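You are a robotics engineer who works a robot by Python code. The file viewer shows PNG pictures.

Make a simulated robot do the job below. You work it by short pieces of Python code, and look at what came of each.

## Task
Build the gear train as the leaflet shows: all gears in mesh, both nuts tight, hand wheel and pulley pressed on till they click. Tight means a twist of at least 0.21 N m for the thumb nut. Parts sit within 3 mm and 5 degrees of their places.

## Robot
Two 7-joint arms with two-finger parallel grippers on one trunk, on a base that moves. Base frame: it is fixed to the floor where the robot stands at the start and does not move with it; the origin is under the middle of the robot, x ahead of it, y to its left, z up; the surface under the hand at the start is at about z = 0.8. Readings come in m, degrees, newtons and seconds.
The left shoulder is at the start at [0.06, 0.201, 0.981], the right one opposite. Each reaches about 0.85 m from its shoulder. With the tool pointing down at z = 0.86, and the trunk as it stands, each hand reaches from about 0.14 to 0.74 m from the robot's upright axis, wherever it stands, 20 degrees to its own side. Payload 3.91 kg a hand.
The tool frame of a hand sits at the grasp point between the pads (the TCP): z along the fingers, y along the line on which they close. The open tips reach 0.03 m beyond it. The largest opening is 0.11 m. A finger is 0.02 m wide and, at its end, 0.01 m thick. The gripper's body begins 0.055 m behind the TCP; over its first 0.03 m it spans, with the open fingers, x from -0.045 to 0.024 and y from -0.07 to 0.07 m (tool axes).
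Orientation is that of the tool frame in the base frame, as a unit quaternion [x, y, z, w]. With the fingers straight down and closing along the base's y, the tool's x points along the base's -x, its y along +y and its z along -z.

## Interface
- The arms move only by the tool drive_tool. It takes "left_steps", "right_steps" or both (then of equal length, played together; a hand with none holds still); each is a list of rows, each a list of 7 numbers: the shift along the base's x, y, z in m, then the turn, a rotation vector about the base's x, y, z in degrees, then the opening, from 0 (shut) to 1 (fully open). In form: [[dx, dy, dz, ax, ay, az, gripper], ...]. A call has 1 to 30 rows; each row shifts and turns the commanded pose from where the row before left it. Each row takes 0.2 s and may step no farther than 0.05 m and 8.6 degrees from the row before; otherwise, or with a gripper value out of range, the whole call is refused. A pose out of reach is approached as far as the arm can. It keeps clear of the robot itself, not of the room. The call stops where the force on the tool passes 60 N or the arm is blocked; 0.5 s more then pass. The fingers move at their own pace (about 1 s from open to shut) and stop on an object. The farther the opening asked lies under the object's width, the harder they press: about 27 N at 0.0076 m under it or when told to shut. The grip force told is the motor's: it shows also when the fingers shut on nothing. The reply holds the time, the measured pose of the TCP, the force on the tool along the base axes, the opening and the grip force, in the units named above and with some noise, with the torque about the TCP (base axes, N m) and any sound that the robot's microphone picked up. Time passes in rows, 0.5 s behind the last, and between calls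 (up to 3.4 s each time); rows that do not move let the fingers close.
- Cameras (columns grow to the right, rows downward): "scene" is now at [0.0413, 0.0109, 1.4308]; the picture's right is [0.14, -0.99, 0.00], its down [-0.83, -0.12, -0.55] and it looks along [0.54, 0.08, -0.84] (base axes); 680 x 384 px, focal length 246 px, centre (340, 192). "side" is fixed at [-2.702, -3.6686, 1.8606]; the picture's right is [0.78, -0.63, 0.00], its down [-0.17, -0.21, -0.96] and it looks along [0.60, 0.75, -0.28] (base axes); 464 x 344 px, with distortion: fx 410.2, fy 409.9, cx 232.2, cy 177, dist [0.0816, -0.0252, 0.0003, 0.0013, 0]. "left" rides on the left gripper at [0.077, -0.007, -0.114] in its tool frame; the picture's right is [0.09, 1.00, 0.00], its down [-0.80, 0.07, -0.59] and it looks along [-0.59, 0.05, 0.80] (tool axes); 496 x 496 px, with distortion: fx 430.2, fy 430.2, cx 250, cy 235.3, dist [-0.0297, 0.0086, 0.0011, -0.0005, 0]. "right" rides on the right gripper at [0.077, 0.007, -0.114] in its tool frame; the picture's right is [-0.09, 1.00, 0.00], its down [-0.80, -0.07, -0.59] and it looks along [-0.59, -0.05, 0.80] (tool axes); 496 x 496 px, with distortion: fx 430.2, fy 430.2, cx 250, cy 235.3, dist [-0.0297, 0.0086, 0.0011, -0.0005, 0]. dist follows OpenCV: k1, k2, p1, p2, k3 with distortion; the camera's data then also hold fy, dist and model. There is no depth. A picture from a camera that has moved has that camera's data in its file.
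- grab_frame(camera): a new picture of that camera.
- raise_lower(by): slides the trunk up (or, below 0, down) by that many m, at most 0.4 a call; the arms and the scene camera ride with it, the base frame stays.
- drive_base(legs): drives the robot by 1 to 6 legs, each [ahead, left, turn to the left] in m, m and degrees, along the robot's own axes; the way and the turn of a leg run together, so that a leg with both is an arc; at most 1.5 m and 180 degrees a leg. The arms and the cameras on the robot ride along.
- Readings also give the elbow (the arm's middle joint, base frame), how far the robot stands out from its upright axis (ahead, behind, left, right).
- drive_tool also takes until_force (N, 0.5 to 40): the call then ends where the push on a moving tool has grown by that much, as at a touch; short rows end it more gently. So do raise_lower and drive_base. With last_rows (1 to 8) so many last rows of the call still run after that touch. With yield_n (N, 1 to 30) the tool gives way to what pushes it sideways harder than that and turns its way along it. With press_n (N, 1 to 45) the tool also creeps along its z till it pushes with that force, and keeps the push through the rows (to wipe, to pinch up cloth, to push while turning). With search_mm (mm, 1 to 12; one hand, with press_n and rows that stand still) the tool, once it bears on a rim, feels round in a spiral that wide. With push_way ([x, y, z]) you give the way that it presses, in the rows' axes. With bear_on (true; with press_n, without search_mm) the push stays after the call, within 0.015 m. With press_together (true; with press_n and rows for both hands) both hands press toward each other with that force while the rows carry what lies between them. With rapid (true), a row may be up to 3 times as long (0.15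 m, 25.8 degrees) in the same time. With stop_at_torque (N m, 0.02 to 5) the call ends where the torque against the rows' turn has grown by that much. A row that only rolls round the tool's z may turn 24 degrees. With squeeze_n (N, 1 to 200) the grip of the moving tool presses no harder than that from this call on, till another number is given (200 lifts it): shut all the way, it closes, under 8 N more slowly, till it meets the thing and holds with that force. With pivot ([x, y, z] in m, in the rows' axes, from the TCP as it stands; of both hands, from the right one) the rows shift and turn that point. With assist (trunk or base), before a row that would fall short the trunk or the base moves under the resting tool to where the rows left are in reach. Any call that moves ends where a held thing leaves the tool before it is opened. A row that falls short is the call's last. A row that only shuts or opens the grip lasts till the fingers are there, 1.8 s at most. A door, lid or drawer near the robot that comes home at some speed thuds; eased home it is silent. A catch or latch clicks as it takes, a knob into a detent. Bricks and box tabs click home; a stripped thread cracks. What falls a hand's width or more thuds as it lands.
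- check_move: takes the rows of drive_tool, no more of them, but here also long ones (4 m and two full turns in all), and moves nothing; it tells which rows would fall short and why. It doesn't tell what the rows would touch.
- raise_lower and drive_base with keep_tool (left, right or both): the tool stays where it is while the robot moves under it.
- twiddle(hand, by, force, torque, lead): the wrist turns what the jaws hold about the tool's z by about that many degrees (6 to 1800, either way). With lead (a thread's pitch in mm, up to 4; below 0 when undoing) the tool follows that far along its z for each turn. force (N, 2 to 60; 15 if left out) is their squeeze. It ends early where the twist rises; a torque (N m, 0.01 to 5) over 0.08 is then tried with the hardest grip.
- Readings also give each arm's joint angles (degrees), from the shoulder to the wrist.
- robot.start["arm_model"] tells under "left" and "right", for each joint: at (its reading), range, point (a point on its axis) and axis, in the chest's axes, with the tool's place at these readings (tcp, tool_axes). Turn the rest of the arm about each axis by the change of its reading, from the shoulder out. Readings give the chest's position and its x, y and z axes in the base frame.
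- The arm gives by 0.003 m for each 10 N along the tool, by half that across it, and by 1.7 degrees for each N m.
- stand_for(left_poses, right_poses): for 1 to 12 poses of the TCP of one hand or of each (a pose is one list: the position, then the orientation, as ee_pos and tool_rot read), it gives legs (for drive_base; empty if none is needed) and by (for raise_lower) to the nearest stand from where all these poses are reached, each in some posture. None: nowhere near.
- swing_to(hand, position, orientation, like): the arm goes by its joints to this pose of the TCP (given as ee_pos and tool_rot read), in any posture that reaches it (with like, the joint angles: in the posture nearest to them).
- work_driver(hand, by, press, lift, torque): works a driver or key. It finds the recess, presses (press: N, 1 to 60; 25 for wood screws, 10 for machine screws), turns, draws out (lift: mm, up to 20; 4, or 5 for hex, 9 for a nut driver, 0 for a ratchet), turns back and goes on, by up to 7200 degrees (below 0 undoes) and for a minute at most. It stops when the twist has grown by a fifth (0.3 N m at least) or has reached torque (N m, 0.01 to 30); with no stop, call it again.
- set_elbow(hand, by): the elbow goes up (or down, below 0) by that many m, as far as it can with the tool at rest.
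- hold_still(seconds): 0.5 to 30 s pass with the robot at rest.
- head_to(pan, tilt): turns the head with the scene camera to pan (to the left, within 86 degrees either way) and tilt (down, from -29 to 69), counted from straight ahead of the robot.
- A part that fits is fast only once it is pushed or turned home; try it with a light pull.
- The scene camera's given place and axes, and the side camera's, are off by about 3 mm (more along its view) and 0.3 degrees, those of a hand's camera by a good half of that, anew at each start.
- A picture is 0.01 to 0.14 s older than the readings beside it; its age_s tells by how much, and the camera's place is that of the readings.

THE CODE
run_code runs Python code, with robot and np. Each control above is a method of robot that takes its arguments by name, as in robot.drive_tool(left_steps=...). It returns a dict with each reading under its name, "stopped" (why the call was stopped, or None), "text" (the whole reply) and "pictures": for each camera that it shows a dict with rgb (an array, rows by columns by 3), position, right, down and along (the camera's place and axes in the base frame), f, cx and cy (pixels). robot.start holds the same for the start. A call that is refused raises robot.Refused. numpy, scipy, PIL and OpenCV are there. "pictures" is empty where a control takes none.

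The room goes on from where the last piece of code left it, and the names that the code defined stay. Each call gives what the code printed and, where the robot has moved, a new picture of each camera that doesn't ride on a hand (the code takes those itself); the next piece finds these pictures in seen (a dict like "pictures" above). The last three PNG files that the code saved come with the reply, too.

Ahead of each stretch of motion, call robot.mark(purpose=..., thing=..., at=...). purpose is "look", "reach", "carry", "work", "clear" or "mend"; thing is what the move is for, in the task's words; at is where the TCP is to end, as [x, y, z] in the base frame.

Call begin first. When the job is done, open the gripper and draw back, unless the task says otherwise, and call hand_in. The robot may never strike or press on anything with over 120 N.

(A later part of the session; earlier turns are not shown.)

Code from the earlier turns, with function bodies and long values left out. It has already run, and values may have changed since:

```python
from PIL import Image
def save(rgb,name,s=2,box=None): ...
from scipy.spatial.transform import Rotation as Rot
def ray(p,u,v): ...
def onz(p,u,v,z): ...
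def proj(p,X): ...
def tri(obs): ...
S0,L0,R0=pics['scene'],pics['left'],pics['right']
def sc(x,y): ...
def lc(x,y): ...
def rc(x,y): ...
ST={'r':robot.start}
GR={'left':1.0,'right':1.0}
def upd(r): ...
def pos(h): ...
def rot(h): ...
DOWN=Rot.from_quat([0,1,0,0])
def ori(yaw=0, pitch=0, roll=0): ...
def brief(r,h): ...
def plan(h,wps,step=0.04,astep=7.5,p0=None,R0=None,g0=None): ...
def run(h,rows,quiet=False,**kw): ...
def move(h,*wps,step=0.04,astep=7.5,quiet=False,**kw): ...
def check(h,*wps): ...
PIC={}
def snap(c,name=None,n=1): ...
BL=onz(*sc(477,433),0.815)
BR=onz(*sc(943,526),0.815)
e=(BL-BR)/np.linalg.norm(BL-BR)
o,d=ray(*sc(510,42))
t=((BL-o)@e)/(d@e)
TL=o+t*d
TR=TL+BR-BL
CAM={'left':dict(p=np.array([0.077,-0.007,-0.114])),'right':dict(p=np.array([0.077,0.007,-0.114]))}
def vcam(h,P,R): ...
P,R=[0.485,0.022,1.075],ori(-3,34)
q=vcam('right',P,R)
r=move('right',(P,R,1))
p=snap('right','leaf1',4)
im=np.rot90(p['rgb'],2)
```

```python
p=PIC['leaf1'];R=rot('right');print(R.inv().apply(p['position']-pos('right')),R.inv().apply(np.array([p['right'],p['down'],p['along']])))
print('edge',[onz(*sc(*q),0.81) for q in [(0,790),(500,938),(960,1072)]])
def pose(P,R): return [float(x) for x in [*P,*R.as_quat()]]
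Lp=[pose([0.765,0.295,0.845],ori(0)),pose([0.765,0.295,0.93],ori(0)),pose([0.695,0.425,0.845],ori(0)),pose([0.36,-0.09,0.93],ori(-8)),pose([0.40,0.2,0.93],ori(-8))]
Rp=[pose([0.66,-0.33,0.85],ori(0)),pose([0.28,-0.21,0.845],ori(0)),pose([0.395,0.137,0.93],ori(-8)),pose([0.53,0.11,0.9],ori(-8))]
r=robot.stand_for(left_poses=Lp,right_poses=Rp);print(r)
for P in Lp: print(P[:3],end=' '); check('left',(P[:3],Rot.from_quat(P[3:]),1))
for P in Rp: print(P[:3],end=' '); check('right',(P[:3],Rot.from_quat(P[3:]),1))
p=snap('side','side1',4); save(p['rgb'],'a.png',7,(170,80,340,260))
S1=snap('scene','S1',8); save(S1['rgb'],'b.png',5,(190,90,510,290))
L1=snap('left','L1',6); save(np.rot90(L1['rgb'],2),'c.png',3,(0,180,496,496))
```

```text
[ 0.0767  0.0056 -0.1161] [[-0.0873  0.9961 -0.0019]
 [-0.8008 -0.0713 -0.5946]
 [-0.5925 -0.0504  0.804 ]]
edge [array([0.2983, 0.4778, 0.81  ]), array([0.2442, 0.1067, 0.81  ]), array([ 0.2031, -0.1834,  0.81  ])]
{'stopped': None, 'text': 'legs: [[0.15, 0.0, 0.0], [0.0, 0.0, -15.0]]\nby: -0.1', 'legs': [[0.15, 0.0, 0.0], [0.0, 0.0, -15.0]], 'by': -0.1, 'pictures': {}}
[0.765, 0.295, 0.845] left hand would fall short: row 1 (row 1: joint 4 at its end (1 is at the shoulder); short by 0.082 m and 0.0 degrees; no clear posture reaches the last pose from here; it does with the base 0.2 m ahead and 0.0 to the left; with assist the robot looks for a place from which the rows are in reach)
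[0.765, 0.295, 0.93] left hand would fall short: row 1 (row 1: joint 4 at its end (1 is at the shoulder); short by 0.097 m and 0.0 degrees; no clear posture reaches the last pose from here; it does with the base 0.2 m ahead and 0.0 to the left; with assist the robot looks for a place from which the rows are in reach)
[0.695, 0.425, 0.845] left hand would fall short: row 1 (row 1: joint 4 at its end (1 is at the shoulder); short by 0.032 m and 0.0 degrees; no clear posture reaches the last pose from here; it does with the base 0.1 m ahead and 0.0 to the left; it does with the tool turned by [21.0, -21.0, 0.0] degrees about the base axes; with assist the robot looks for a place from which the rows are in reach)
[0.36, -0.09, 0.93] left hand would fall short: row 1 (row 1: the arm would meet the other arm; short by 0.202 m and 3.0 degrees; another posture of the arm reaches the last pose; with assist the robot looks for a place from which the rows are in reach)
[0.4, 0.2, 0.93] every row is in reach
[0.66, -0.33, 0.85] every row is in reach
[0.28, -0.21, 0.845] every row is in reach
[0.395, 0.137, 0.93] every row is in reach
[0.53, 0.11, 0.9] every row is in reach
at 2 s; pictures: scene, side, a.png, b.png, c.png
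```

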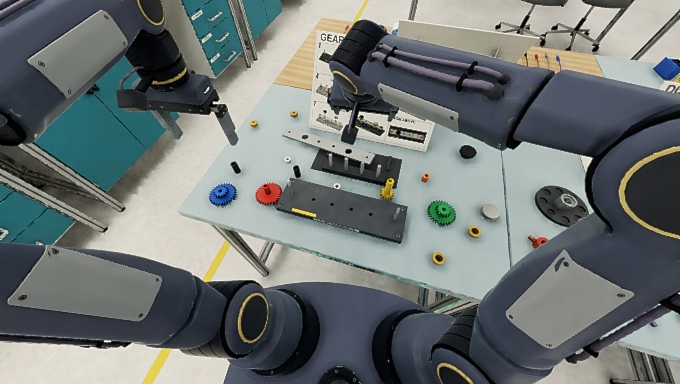

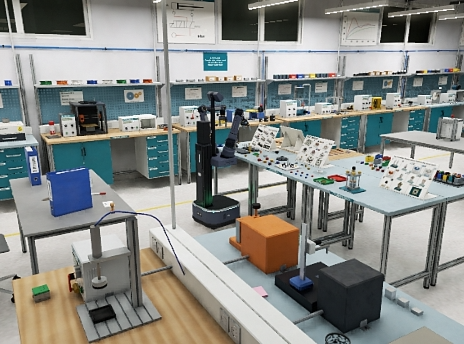

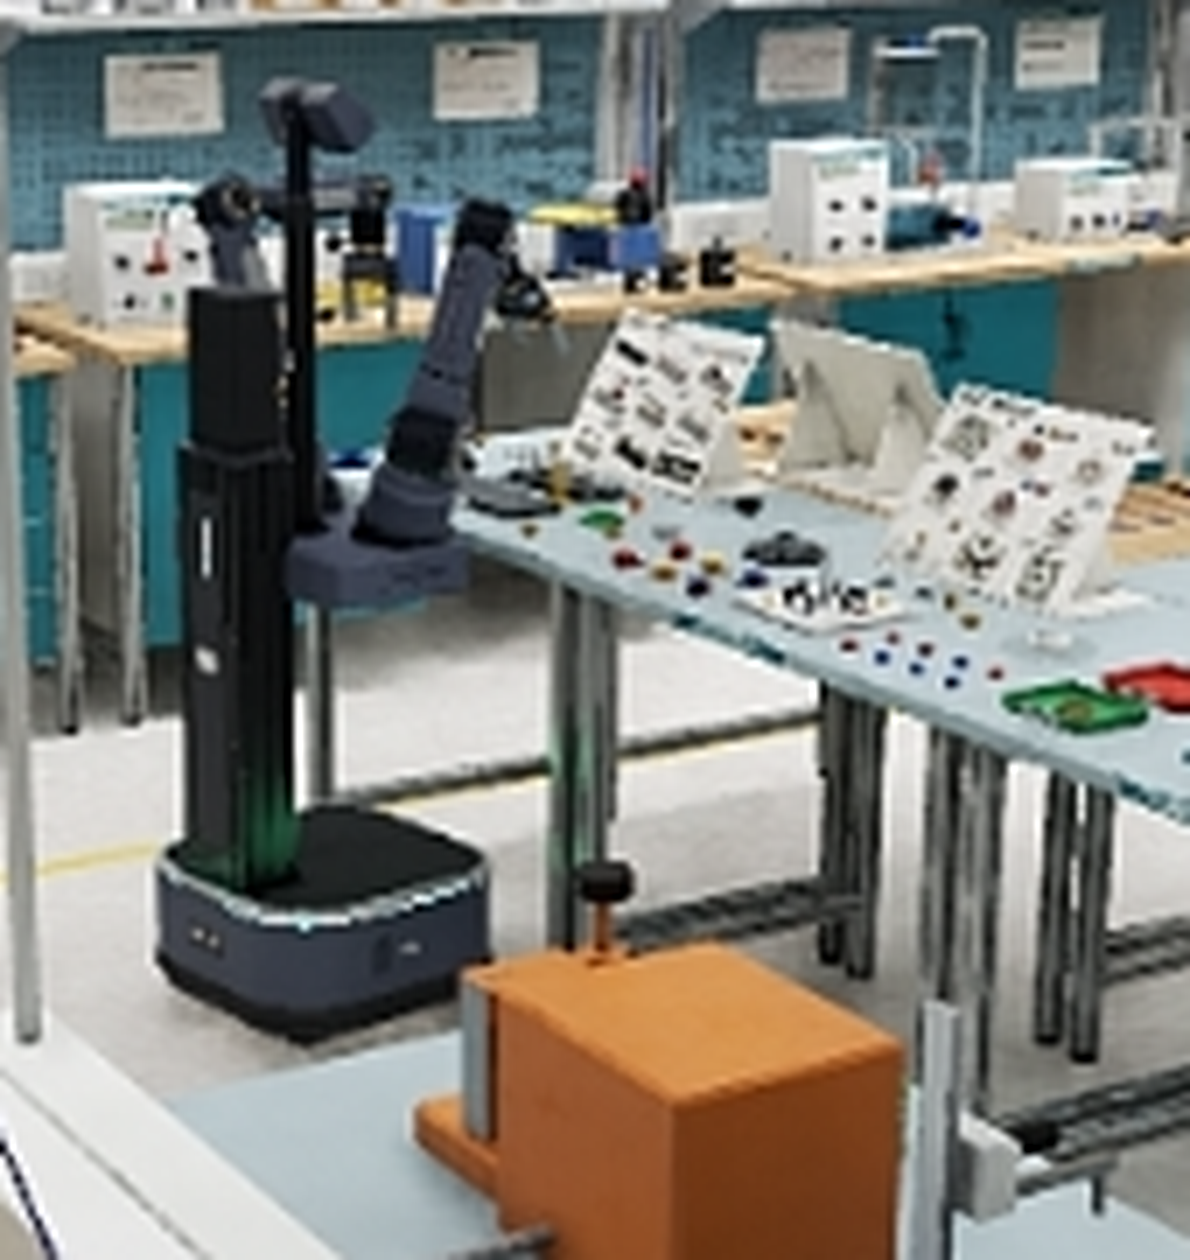

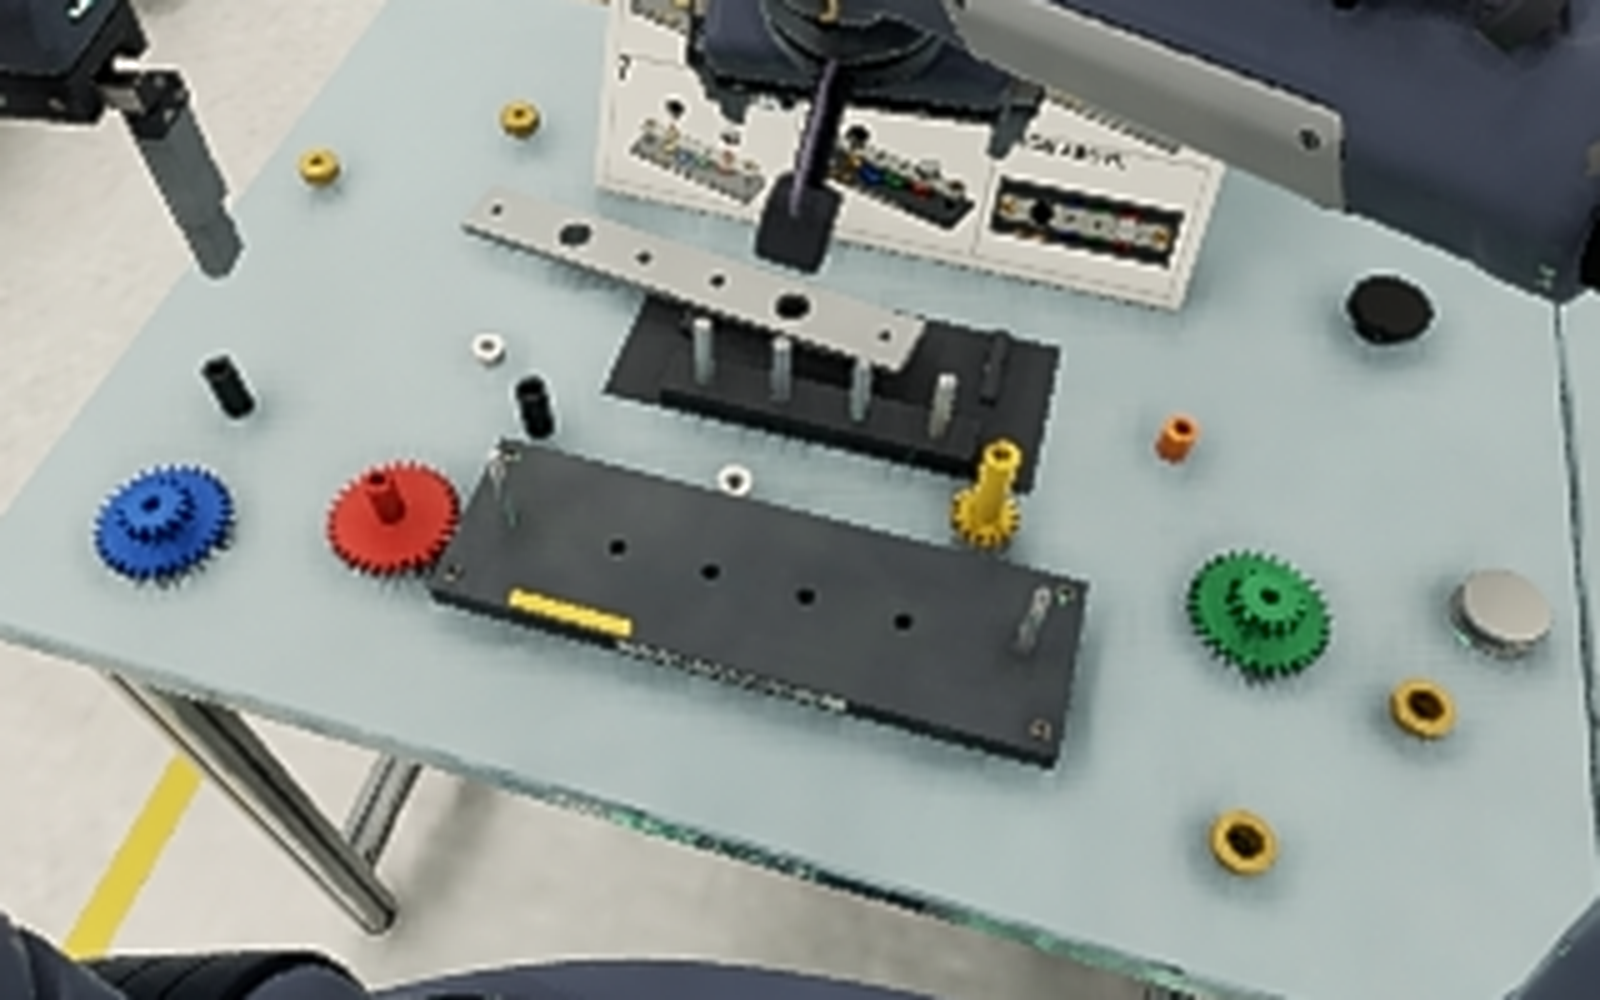

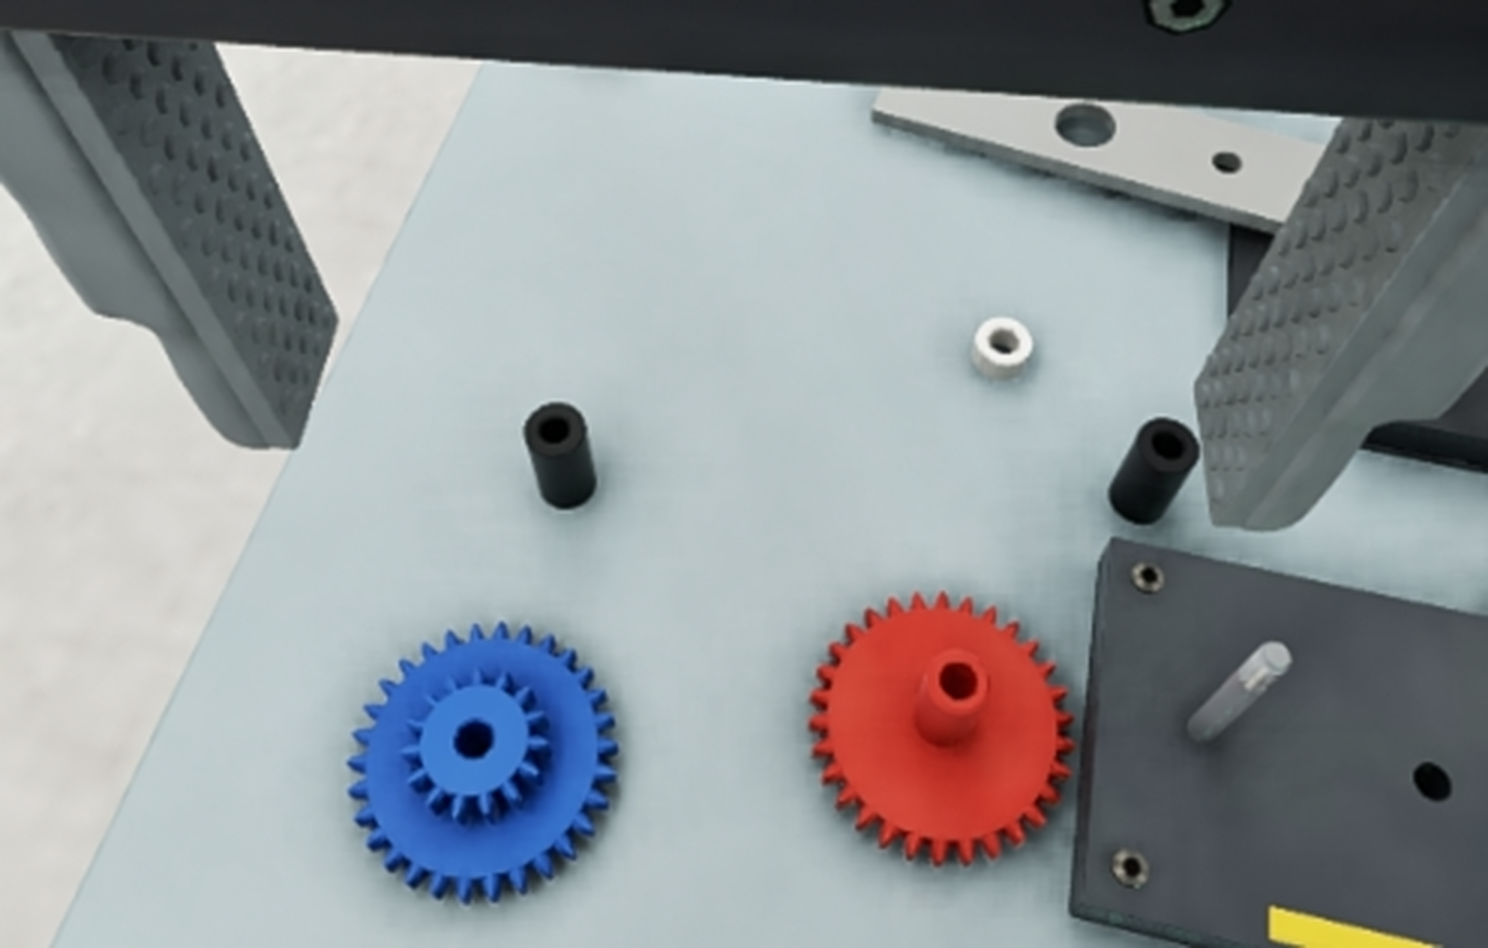

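```python
print('left start',robot.start['left_ee_pos'],'now',ST['r']['left_ee_pos'],ST['r']['left_tool_rot'])
print('Lcam',L0['position'],L1['position'],L0['along'],L1['along'],L0['right'],L1['right'])
print('Scam',S0['position'],S1['position'],S0['along'],S1['along'])
print(ST['r']['text'])
def fk(h,r):
    m=robot.start['arm_model'][h]; q=np.array(r[h+'_joint angles'])-np.array(m['at'])
    P=np.array(m['tcp']); A=np.array(m['tool_axes'])
    for i in range(6,-1,-1):
        Ri=Rot.from_rotvec(np.array(m['axis'][i])*np.radians(q[i])); c=np.array(m['point'][i])
        P=c+Ri.apply(P-c); A=Ri.apply(A)
    C=np.array(r['chest axes']); return np.array(r['chest position'])+P@C, A@C
for r in (robot.start,ST['r']):
    for h in ('left','right'): print(h,fk(h,r)[0],r[h+'_ee_pos'])
print(PIC['leaf1']['position'],PIC['leaf1']['along'],PIC['leaf1']['right'])
print('chest front',[onz(S1,u,v,0.80) for u,v in [(300,283),(340,281),(380,285),(420,297)]])
```

```text
left start [0.3639, 0.3323, 1.0925] now [0.3639, 0.3328, 1.0928] [0.0, 1.0, 0.0, -0.001]
Lcam [0.287  0.3256 1.2083] [0.287  0.3266 1.2072] [ 0.5912  0.0511 -0.8049] [ 0.5896  0.0511 -0.8061] [-0.0866  0.9962 -0.0003] [-0.0879  0.9961 -0.0012]
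Scam [0.0413 0.0109 1.4308] [0.0414 0.0111 1.4308] [ 0.5424  0.079  -0.8364] [ 0.5423  0.0789 -0.8365]
time: 1.6
left_ee_pos: [0.3639, 0.3328, 1.0928]
left_tool_rot: [0.0, 1.0, 0.0, -0.001]
left_force: [-0.3, 0.8, -0.6]
left_moment: [0.01, 0.01, -0.03]
left_finger_gap: 0.11
left_grip_force: 0.0
left_joint angles: [4.8, -1.5, 2.1, 90.6, -20.0, 89.9, -2.9]
left_elbow: [0.0519, 0.318, 1.2981]
right_ee_pos: [0.4846, 0.0227, 1.0755]
right_tool_rot: [0.026, 0.956, -0.008, 0.292]
right_force: [-1.1, -0.1, 0.9]
right_moment: [-0.01, 0.04, 0.02]
right_finger_gap: 0.1099
right_grip_force: 0.0
right_joint angles: [-42.5, 26.7, 3.1, 88.0, -46.0, 62.0, 63.4]
right_elbow: [0.1688, -0.2107, 1.3029]
right joints allow a turn about the tool's z of: [180.0, -240.0]
trunk travel left (down, up): [-0.425, 0.165]
robot x, y, heading: [0.0007, -0.0035, 0.0]
stands out: [0.513, 0.287, 0.403, 0.298]
chest position: [0.0025, 0.0, 0.9806]
chest axes: [[1.0, 0.0, -0.0012], [0.0, 1.0, -0.0006], [0.0012, 0.0006, 1.0]]
head pan, tilt: [8.3, 56.7]
left [0.3644 0.3309 1.0927] [0.3639, 0.3323, 1.0925]
right [ 0.3716 -0.0678  1.1424] [0.3719, -0.0675, 1.1419]
left [0.3642 0.3317 1.093 ] [0.3639, 0.3328, 1.0928]
right [0.4851 0.0207 1.0772] [0.4846, 0.0227, 1.0755]
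[0.3566 0.0353 1.1289] [ 0.9365 -0.1015 -0.3357] [0.1254 0.9908 0.0502]
chest front [array([0.1705, 0.1294, 0.8   ]), array([0.1896, 0.0325, 0.8   ]), array([ 0.1944, -0.0661,  0.8   ]), array([ 0.1806, -0.1625,  0.8   ])]
at 2 s; pictures: none, as the robot has not moved
```

```python
from PIL import ImageDraw
def nomA(h):
    s=1 if h=='left' else -1
    al=np.array([-0.5926,s*0.0520,0.8038]); al/=np.linalg.norm(al)
    rt=np.array([s*0.0874,0.9962,0]); rt-=al*(rt@al); rt/=np.linalg.norm(rt)
    return np.array([rt,np.cross(al,rt),al])
for h in CAM: CAM[h]['A']=nomA(h); print(CAM[h])
def toolcam(h,rgb=None):
    q=vcam(h,np.zeros(3),Rot.identity()); q['rgb']=rgb; return q
def show(p,name,box=None,s=4,pts=(),curves=(),gamma=1,flip=False,grid=0):
    rgb=np.asarray(p['rgb']).astype(float)
    if gamma!=1: rgb=255*(rgb/255)**gamma
    H,W=rgb.shape[:2]
    if box is None: box=(0,0,W,300 if W==496 else H)
    box=[int(round(b)) for b in box]
    im=Image.fromarray(rgb.astype(np.uint8)).crop(box); im=im.resize((int(im.width*s),int(im.height*s)),Image.BICUBIC); d=ImageDraw.Draw(im)
    T=lambda uv:((uv[0]-box[0]+.5)*s-.5,(uv[1]-box[1]+.5)*s-.5)
    if grid:
        for u in range(-(-box[0]//grid)*grid,box[2],grid): x=T((u,0))[0]; d.line([(x,0),(x,8)],fill=(255,0,255)); d.text((x+2,8),str(u),fill=(255,0,255))
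        for v in range(-(-box[1]//grid)*grid,box[3],grid): y=T((0,v))[1]; d.line([(0,y),(8,y)],fill=(255,0,255)); d.text((10,y-5),str(v),fill=(255,0,255))
    for uv in pts:
        x,y=T(uv); d.line([(x-5,y),(x+5,y)],fill=(255,0,255)); d.line([(x,y-5),(x,y+5)],fill=(255,0,255))
    for c in curves:
        for uv in c:
            x,y=T(uv); d.ellipse([x-.8,y-.8,x+.8,y+.8],fill=(255,0,255))
    if flip: im=im.rotate(180)
    if name: im.save(name)
    return im
def tile(ims,name,cols=None):
    cols=cols or len(ims); w=max(i.width for i in ims); h=max(i.height for i in ims); rows=-(-len(ims)//cols)
    o=Image.new('RGB',(w*cols,h*rows))
    for k,i in enumerate(ims): o.paste(i,((k%cols)*w,(k//cols)*h))
    o.save(name)
ims=[]
for h,p in (('right',R0),('left',L1)):
    q=toolcam(h,p['rgb']); X=np.array([[x,y,0.03] for y in (-0.055,0.055) for x in (-0.01,0.01)]); uv=proj(q,X); print(h,uv)
    for k in (0,2):
        c=uv[k:k+2].mean(0); ims.append(show(q,None,(c[0]-45,c[1]-45,c[0]+45,c[1]+45),8,uv,grid=10))
tile(ims,'a.png',2)
```

```text
{'p': array([ 0.077, -0.007, -0.114]), 'A': array([[ 0.0874,  0.9962, -0.    ],
       [-0.8007,  0.0703, -0.5949],
       [-0.5926,  0.052 ,  0.8038]])}
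{'p': array([ 0.077,  0.007, -0.114]), 'A': array([[-0.0874,  0.9962,  0.    ],
       [-0.8007, -0.0703, -0.5949],
       [-0.5926, -0.052 ,  0.8038]])}
right [[113.7447 206.0598]
 [ 99.0668 160.7172]
 [394.0272 185.0084]
 [400.0396 136.4391]]
left [[105.8209 184.9744]
 [ 99.7785 136.3693]
 [386.1232 206.0785]
 [400.7599 160.7701]]
at 2 s; pictures: a.png
```

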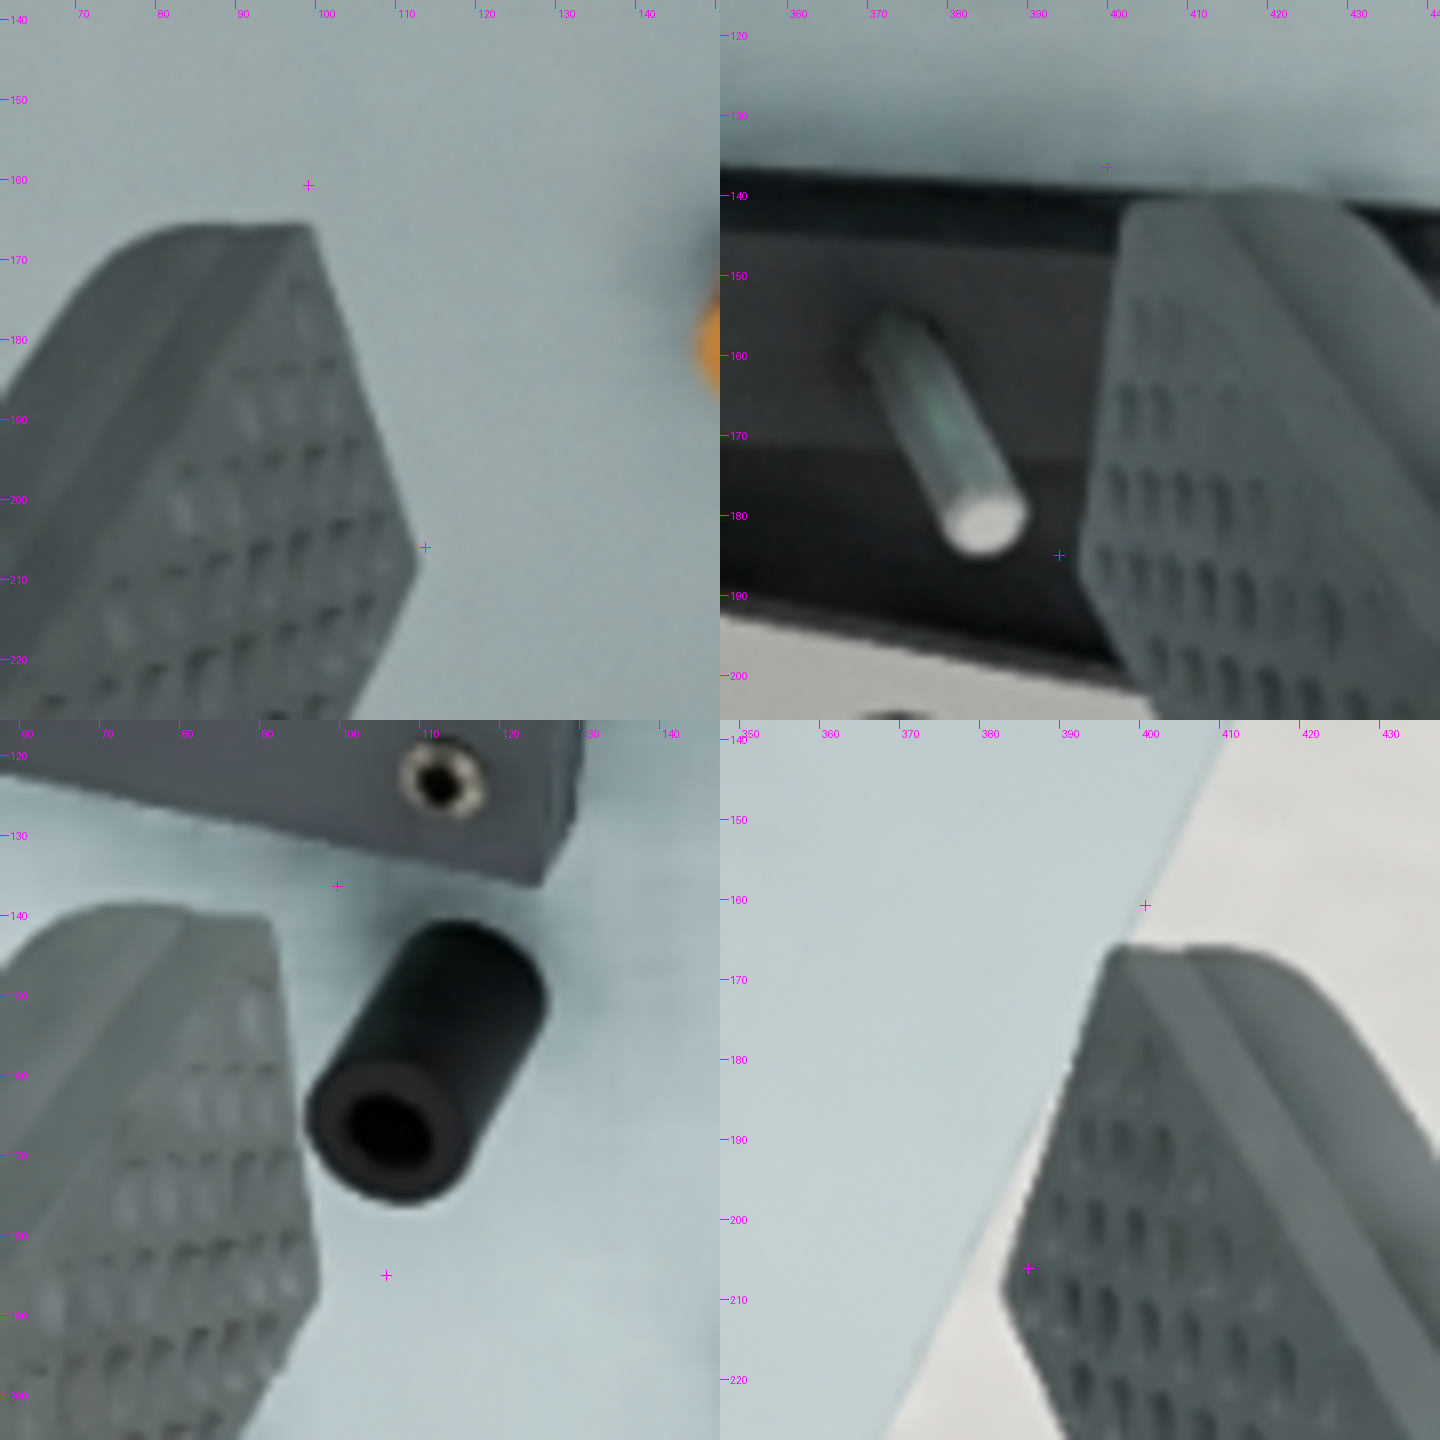

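```python
from scipy.ndimage import map_coordinates, gaussian_filter
from scipy.optimize import least_squares
HE={'left':np.zeros(6),'right':np.zeros(6),'scene':np.zeros(6)}
def setpose(p,he=None,dv=None):
    """camera pose from the tool reading + hand-eye"""
    h=p['hand']; he=HE[h] if he is None else he
    dv=p.get('dv',np.zeros(6)) if dv is None else dv
    if h=='scene':
        p['position']=p['P0']+he[:3]; A=Rot.from_rotvec(he[3:]).apply(p['A0'])
    else:
        R=Rot.from_rotvec(dv[3:])*p['tR']; P=p['tp']+dv[:3]
        p['position']=P+R.apply(CAM[h]['p']+he[:3]); A=(R*Rot.from_rotvec(he[3:])).apply(CAM[h]['A'])
    p['right'],p['down'],p['along']=A; return p
def reg(p,h,name,r=None):
    r=r or ST['r']; p['hand']=h; p['name']=name
    p['P0']=np.array(p['position']); p['A0']=np.array([p['right'],p['down'],p['along']])
    if h!='scene': p['tp']=np.array(r[h+'_ee_pos']); p['tR']=Rot.from_quat(r[h+'_tool_rot']); p['gap']=r[h+'_finger_gap']
    setpose(p); PIC[name]=p; return p
def shot(h,name,n=4): return reg(snap(h,None,n),h,name)
def toolcam(h,rgb=None):
    q=dict(L0 if h=='left' else R0); q.update(hand=h,tp=np.zeros(3),tR=Rot.identity(),dv=np.zeros(6),rgb=rgb); return setpose(q)
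R0=reg(dict(R0),'right','R0',robot.start); L1=reg(dict(L1),'left','L1'); S1=reg(dict(S1),'scene','S1'); reg(PIC['leaf1'],'right','leaf1')
def fproj(p,X):
    X=np.atleast_2d(X)-p['position']; z=X@p['along']; x=X@p['right']/z; y=X@p['down']/z
    if p.get('dist') is not None:
        k1,k2,p1,p2,k3=p['dist']; r2=x*x+y*y; k=1+k1*r2+k2*r2*r2
        x,y=x*k+2*p1*x*y+p2*(r2+2*x*x), y*k+p1*(r2+2*y*y)+2*p2*x*y
    return np.stack([p['f']*x+p['cx'],p.get('fy',p['f'])*y+p['cy']],1)
proj=lambda p,X: fproj(p,X).squeeze()
def circ(C,r,th=None,N=48):
    th=np.linspace(0,2*np.pi,N,endpoint=False) if th is None else th
    return np.array(C)+r*np.stack([np.cos(th),np.sin(th),0*th],1)
def samp(img,uv): return np.stack([map_coordinates(img[...,c],[uv[...,1],uv[...,0]],order=1,mode='nearest') for c in range(img.shape[2])],-1)
def gimg(p):
    if 'g' not in p: p['g']=gaussian_filter(np.sqrt(np.asarray(p['rgb'],float)*255),(0.5,0.5,0))
    return p['g']
def edges(p,uv,nrm,w,sign=0):
    s=np.arange(-w,w+.01,0.125); P=uv[:,None,:]+s[None,:,None]*nrm[:,None,:]
    d=samp(gimg(p),P+0.6*nrm[:,None,:])-samp(gimg(p),P-0.6*nrm[:,None,:])
    m=np.linalg.norm(d,axis=2) if sign==0 else np.maximum(sign*d.mean(2),0)
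    k=m.argmax(1); mx=m.max(1); out=np.zeros(len(uv))
    for i in range(len(uv)):
        a=b=k[i]
        while a>0 and m[i,a-1]>.6*mx[i]: a-=1
        while b<len(s)-1 and m[i,b+1]>.6*mx[i]: b+=1
        ww=m[i,a:b+1]-.6*mx[i]+1e-9; out[i]=(s[a:b+1]*ww).sum()/ww.sum()
    return uv+out[:,None]*nrm, mx*((k>0)&(k<len(s)-1))
def fitc(p,C,r,sign=0,arc=None,ws=(2.5,1.5,1.2),fixr=False,N=60):
    """horizontal circle; sign +1: brighter outside. returns C,r,rms(px),edge pts"""
    th=np.linspace(0,2*np.pi,N,endpoint=False) if arc is None else np.radians(np.linspace(arc[0],arc[1],N)) if np.ndim(arc)==1 else np.concatenate([np.radians(np.linspace(a,b,N//len(arc))) for a,b in arc])
    x=np.array([C[0],C[1],r]); z=C[2]
    for w in ws:
        uv=fproj(p,circ([x[0],x[1],z],x[2],th)); t=fproj(p,circ([x[0],x[1],z],x[2],th+.01))-uv; n=np.stack([t[:,1],-t[:,0]],1); n/=np.linalg.norm(n,axis=1)[:,None]
        c=proj(p,[x[0],x[1],z]); n*=np.sign(((uv-c)*n).sum(1))[:,None]
        E,m=edges(p,uv,n,w,sign); wt=np.minimum(m/(np.percentile(m,70)+1e-6),1)
        f=lambda y:wt*((fproj(p,circ([y[0],y[1],z],r if fixr else y[2],th))-E)*n).sum(1)
        s=least_squares(f,x,loss='cauchy',f_scale=0.3,x_scale=1e-3); x=s.x
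        if fixr: x[2]=r
    return np.array([x[0],x[1],z]),x[2],float(np.sqrt(np.mean(f(x)**2))),E[wt>.3]
OBS={}   # (view,point)->(u,v,sigma)
def addc(p,name,C,r,sign=0,sig=0.25,uv=None,s=None,**kw):
    if uv is not None: C=onz(p,uv[0],uv[1],C[2] if np.ndim(C) else C)
    C,r2,rms,E=fitc(p,C,r,sign,**kw); c=proj(p,C); OBS[(p['name'],name)]=(c[0],c[1],sig)
    print(f"{p['name']} {name} C={C} d={2000*r2:.2f} rms={rms:.2f}")
    m=max(np.abs(fproj(p,circ(C,r2))-c).max()*1.7,10); im=show(p,None,(c[0]-m,c[1]-m,c[0]+m,c[1]+m),120/m,[c],[E],gamma=.7); ImageDraw.Draw(im).text((2,2),p['name']+' '+name,fill=(255,255,0)); return im
ims=[]
Z=0.828
for n,q in dict(h1=(935,68),h2=(819,59),h3=(701,50),h4=(581,42)).items(): ims.append(addc(R0,n,Z,0.0048,1,uv=rc(*q)[1:]))
ims.append(addc(R0,'sFR',Z,0.0022,1,uv=rc(401,128)[1:],ws=(1.5,1.2)))
for n,q in dict(p4=(577,352),p3=(674,356),p2=(769,361)).items(): ims.append(addc(R0,n,0.878,0.0036,-1,uv=rc(*q)[1:],ws=(1.5,1.2),sig=.4))
for n,q,z,rr in [('green',(181,174),.84,.0046),('yel',(503,264),.89,.0046),('orange',(314,364),.84,.0046),('w2',(790,200),.82,.0046),('b6',(642,408),.84,.0046),('b5',(743,426),.84,.011)]: ims.append(addc(R0,n,z,rr,1,uv=rc(*q)[1:],sig=.4))
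for n,q,z,rr in [('h1',(37,110),Z,.0048),('sNL',(238,52),Z,.0022),('sFL',(226,246),Z,.0022),('blue',(676,137),.84,.0046),('red',(353,177),.86,.0046),('w1',(323,402),.82,.0046),('sl1',(623,344),.85,.0046),('sl2',(214,334),.85,.0046),('b3',(174,523),.83,.0046),('b2',(268,547),.83,.011)]: ims.append(addc(L1,n,z,rr,1,uv=lc(*q)[1:],sig=.35))
tile(ims,'a.png',6)
```

```text
R0 h1 C=[0.395 0.134 0.828] d=9.40 rms=0.11
R0 h2 C=[0.3871 0.0793 0.828 ] d=9.41 rms=0.06
R0 h3 C=[0.3791 0.0247 0.828 ] d=9.52 rms=0.10
R0 h4 C=[ 0.3711 -0.0298  0.828 ] d=9.24 rms=0.08
R0 sFR C=[ 0.4015 -0.1175  0.828 ] d=3.83 rms=0.07
R0 p4 C=[ 0.5022 -0.04    0.878 ] d=9.98 rms=0.08
R0 p3 C=[0.5096 0.0082 0.878 ] d=9.96 rms=0.13
R0 p2 C=[0.517  0.0559 0.878 ] d=8.78 rms=0.15
R0 green C=[ 0.4103 -0.2241  0.84  ] d=9.74 rms=0.13
R0 yel C=[ 0.4489 -0.0722  0.89  ] d=9.52 rms=0.11
R0 orange C=[ 0.5188 -0.1828  0.84  ] d=9.86 rms=0.11
R0 w2 C=[0.4558 0.0761 0.82  ] d=9.53 rms=0.10
R0 b6 C=[ 0.5631 -0.0025  0.84  ] d=7.47 rms=0.08
R0 b5 C=[0.5815 0.0572 0.84  ] d=21.84 rms=0.14
L1 h1 C=[0.3938 0.1388 0.828 ] d=9.69 rms=0.11
L1 sNL C=[0.3648 0.2253 0.828 ] d=4.26 rms=0.07
L1 sFL C=[0.4489 0.2127 0.828 ] d=4.16 rms=0.06
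L1 blue C=[0.3795 0.4067 0.84  ] d=9.94 rms=0.17
L1 red C=[0.4011 0.2762 0.86  ] d=9.75 rms=0.08
L1 w1 C=[0.5354 0.2529 0.82  ] d=9.89 rms=0.09
L1 sl1 C=[0.4713 0.3987 0.85  ] d=8.52 rms=0.08
L1 sl2 C=[0.4825 0.2094 0.85  ] d=8.96 rms=0.15
L1 b3 C=[0.6169 0.1672 0.83  ] d=10.15 rms=0.13
L1 b2 C=[0.6312 0.2198 0.83  ] d=22.64 rms=0.25
at 2 s; pictures: a.png
```

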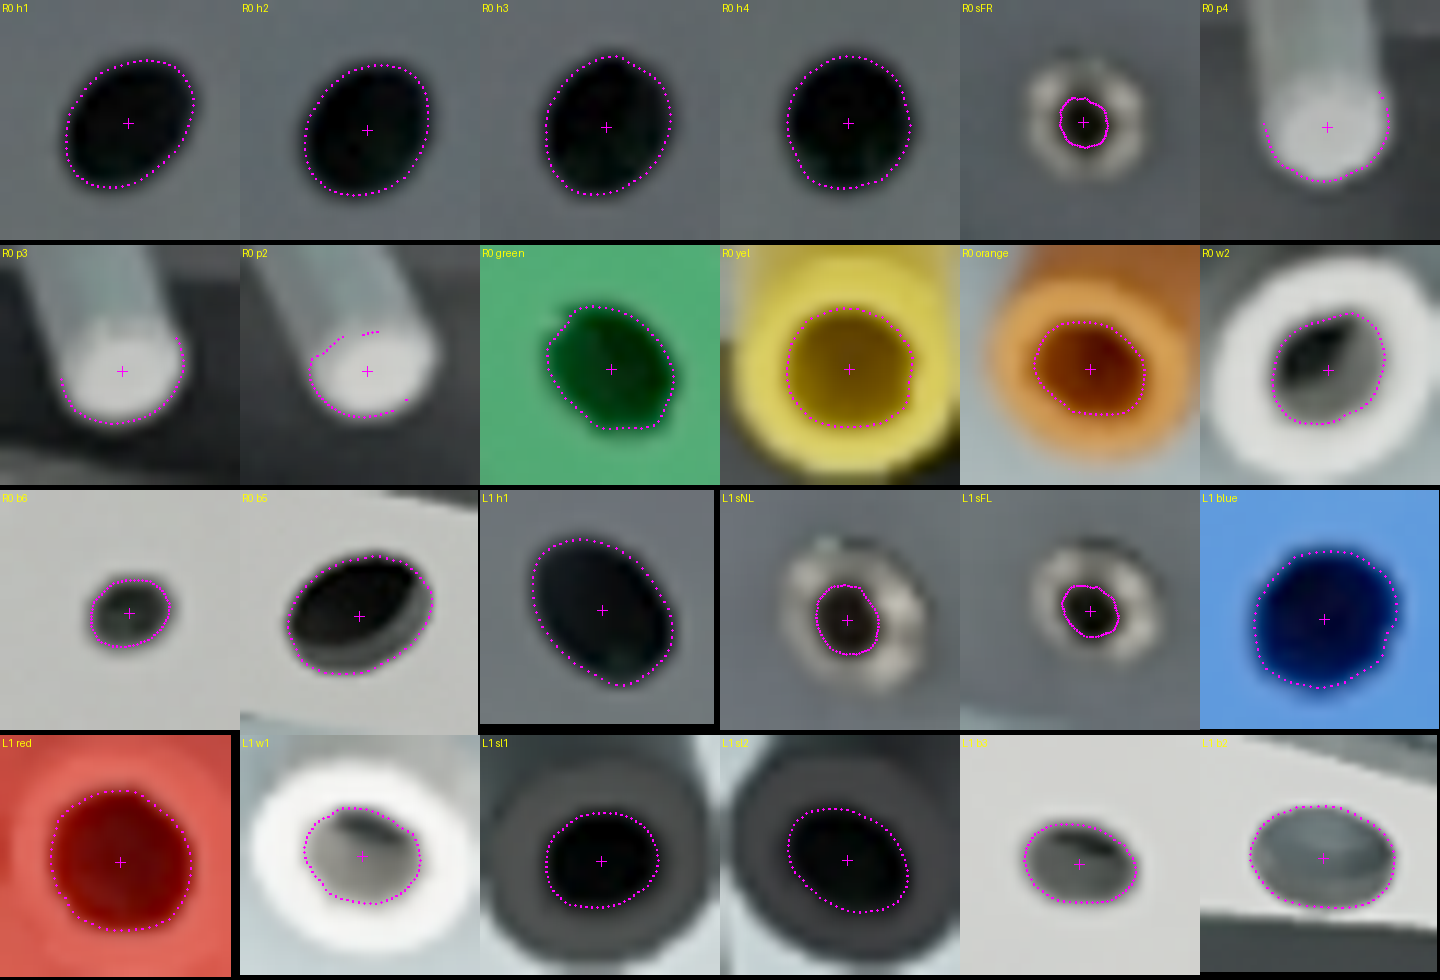

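```python
def s5(x,y): return (190+(x+.5)/5-.5,90+(y+.5)/5-.5)
ims=[]
for n,q,z,rr in [('h1',(617,547),Z,.0048),('h2',(710,571),Z,.0048),('h3',(805,596),Z,.0048),('h4',(903,621),Z,.0048),('green',(1270,597),.84,.0048),('yel',(1003,454),.89,.0048),('orange',(1182,428),.84,.0048),('w2',(735,481),.82,.0048),('w1',(488,346),.82,.0048),('blue',(151,504),.84,.0048),('red',(379,482),.86,.0048),('b6',(884,335),.84,.004),('b5',(792,305),.84,.011),('b4',(717,281),.84,.005),('b3',(643,258),.83,.005),('b2',(575,234),.83,.011),('b1',(497,209),.82,.004),('bu1',(1424,706),.82,.009),('bu2',(1244,842),.82,.009),('wheel',(1389,308),.83,.023),('nut1',(318,161),.82,.004),('nut2',(519,115),.82,.004)]:
    ims.append(addc(S1,n,z,rr,1,uv=s5(*q),sig=.3,ws=(1.2,1.0)))
tile(ims,'a.png',6)
for n,q in dict(sNL=(451,574),sFL=(511,455),sFR=(1064,595),sNR=(1041,729),sl1=(218,366),sl2=(531,387),p1=(703,324),p2=(782,343),p4=(948,379)).items(): OBS[('S1',n)]=(*s5(*q),.6)
TOBS={'right':{'mm':(113.2,208.6),'pm':(99.5,165.4),'mp':(396.2,187.7),'pp':(402.0,140.6)},'left':{'mm':(97.8,187.3),'pm':(91.5,139.7),'mp':(382.5,208.8),'pp':(396.2,165.6)}}
ims=[]
for h,p,qs in (('right',R0,[(190,661),(777,626)]),('left',L1,[(201,629),(795,665)])):
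    for q in qs:
        c=np.array(q)/2; ims.append(show(p,None,(c[0]-20,c[1]-16,c[0]+20,c[1]+16),16,gamma=.5,grid=5))
tile(ims,'b.png',2)
```

```text
S1 h1 C=[0.3973 0.1412 0.828 ] d=7.07 rms=0.04
S1 h2 C=[0.3887 0.0857 0.828 ] d=7.39 rms=0.05
S1 h3 C=[0.3806 0.0302 0.828 ] d=8.02 rms=0.06
S1 h4 C=[ 0.3726 -0.0251  0.828 ] d=7.44 rms=0.05
S1 green C=[ 0.4109 -0.2223  0.84  ] d=9.09 rms=0.08
S1 yel C=[ 0.4485 -0.0663  0.89  ] d=8.12 rms=0.13
S1 orange C=[ 0.5219 -0.1804  0.84  ] d=8.86 rms=0.07
S1 w2 C=[0.4583 0.0825 0.82  ] d=7.90 rms=0.10
S1 w1 C=[0.5409 0.2583 0.82  ] d=8.10 rms=0.07
S1 blue C=[0.3797 0.4105 0.84  ] d=9.12 rms=0.04
S1 red C=[0.4029 0.2781 0.86  ] d=8.40 rms=0.09
S1 b6 C=[0.5686 0.0032 0.84  ] d=7.52 rms=0.11
S1 b5 C=[0.5849 0.0644 0.84  ] d=18.61 rms=0.08
S1 b4 C=[0.6002 0.1155 0.84  ] d=8.35 rms=0.10
S1 b3 C=[0.6237 0.1697 0.83  ] d=8.43 rms=0.08
S1 b2 C=[0.6381 0.2208 0.83  ] d=20.24 rms=0.11
S1 b1 C=[0.6639 0.2847 0.82  ] d=7.98 rms=0.18
S1 bu1 C=[ 0.3671 -0.3077  0.82  ] d=17.31 rms=0.05
S1 bu2 C=[ 0.2774 -0.2064  0.82  ] d=17.16 rms=0.09
S1 wheel C=[ 0.6506 -0.3225  0.83  ] d=53.29 rms=0.27
S1 nut1 C=[0.6941 0.4279 0.82  ] d=8.58 rms=0.11
S1 nut2 C=[0.7682 0.2946 0.82  ] d=8.63 rms=0.08
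at 2 s; pictures: a.png, b.png
```

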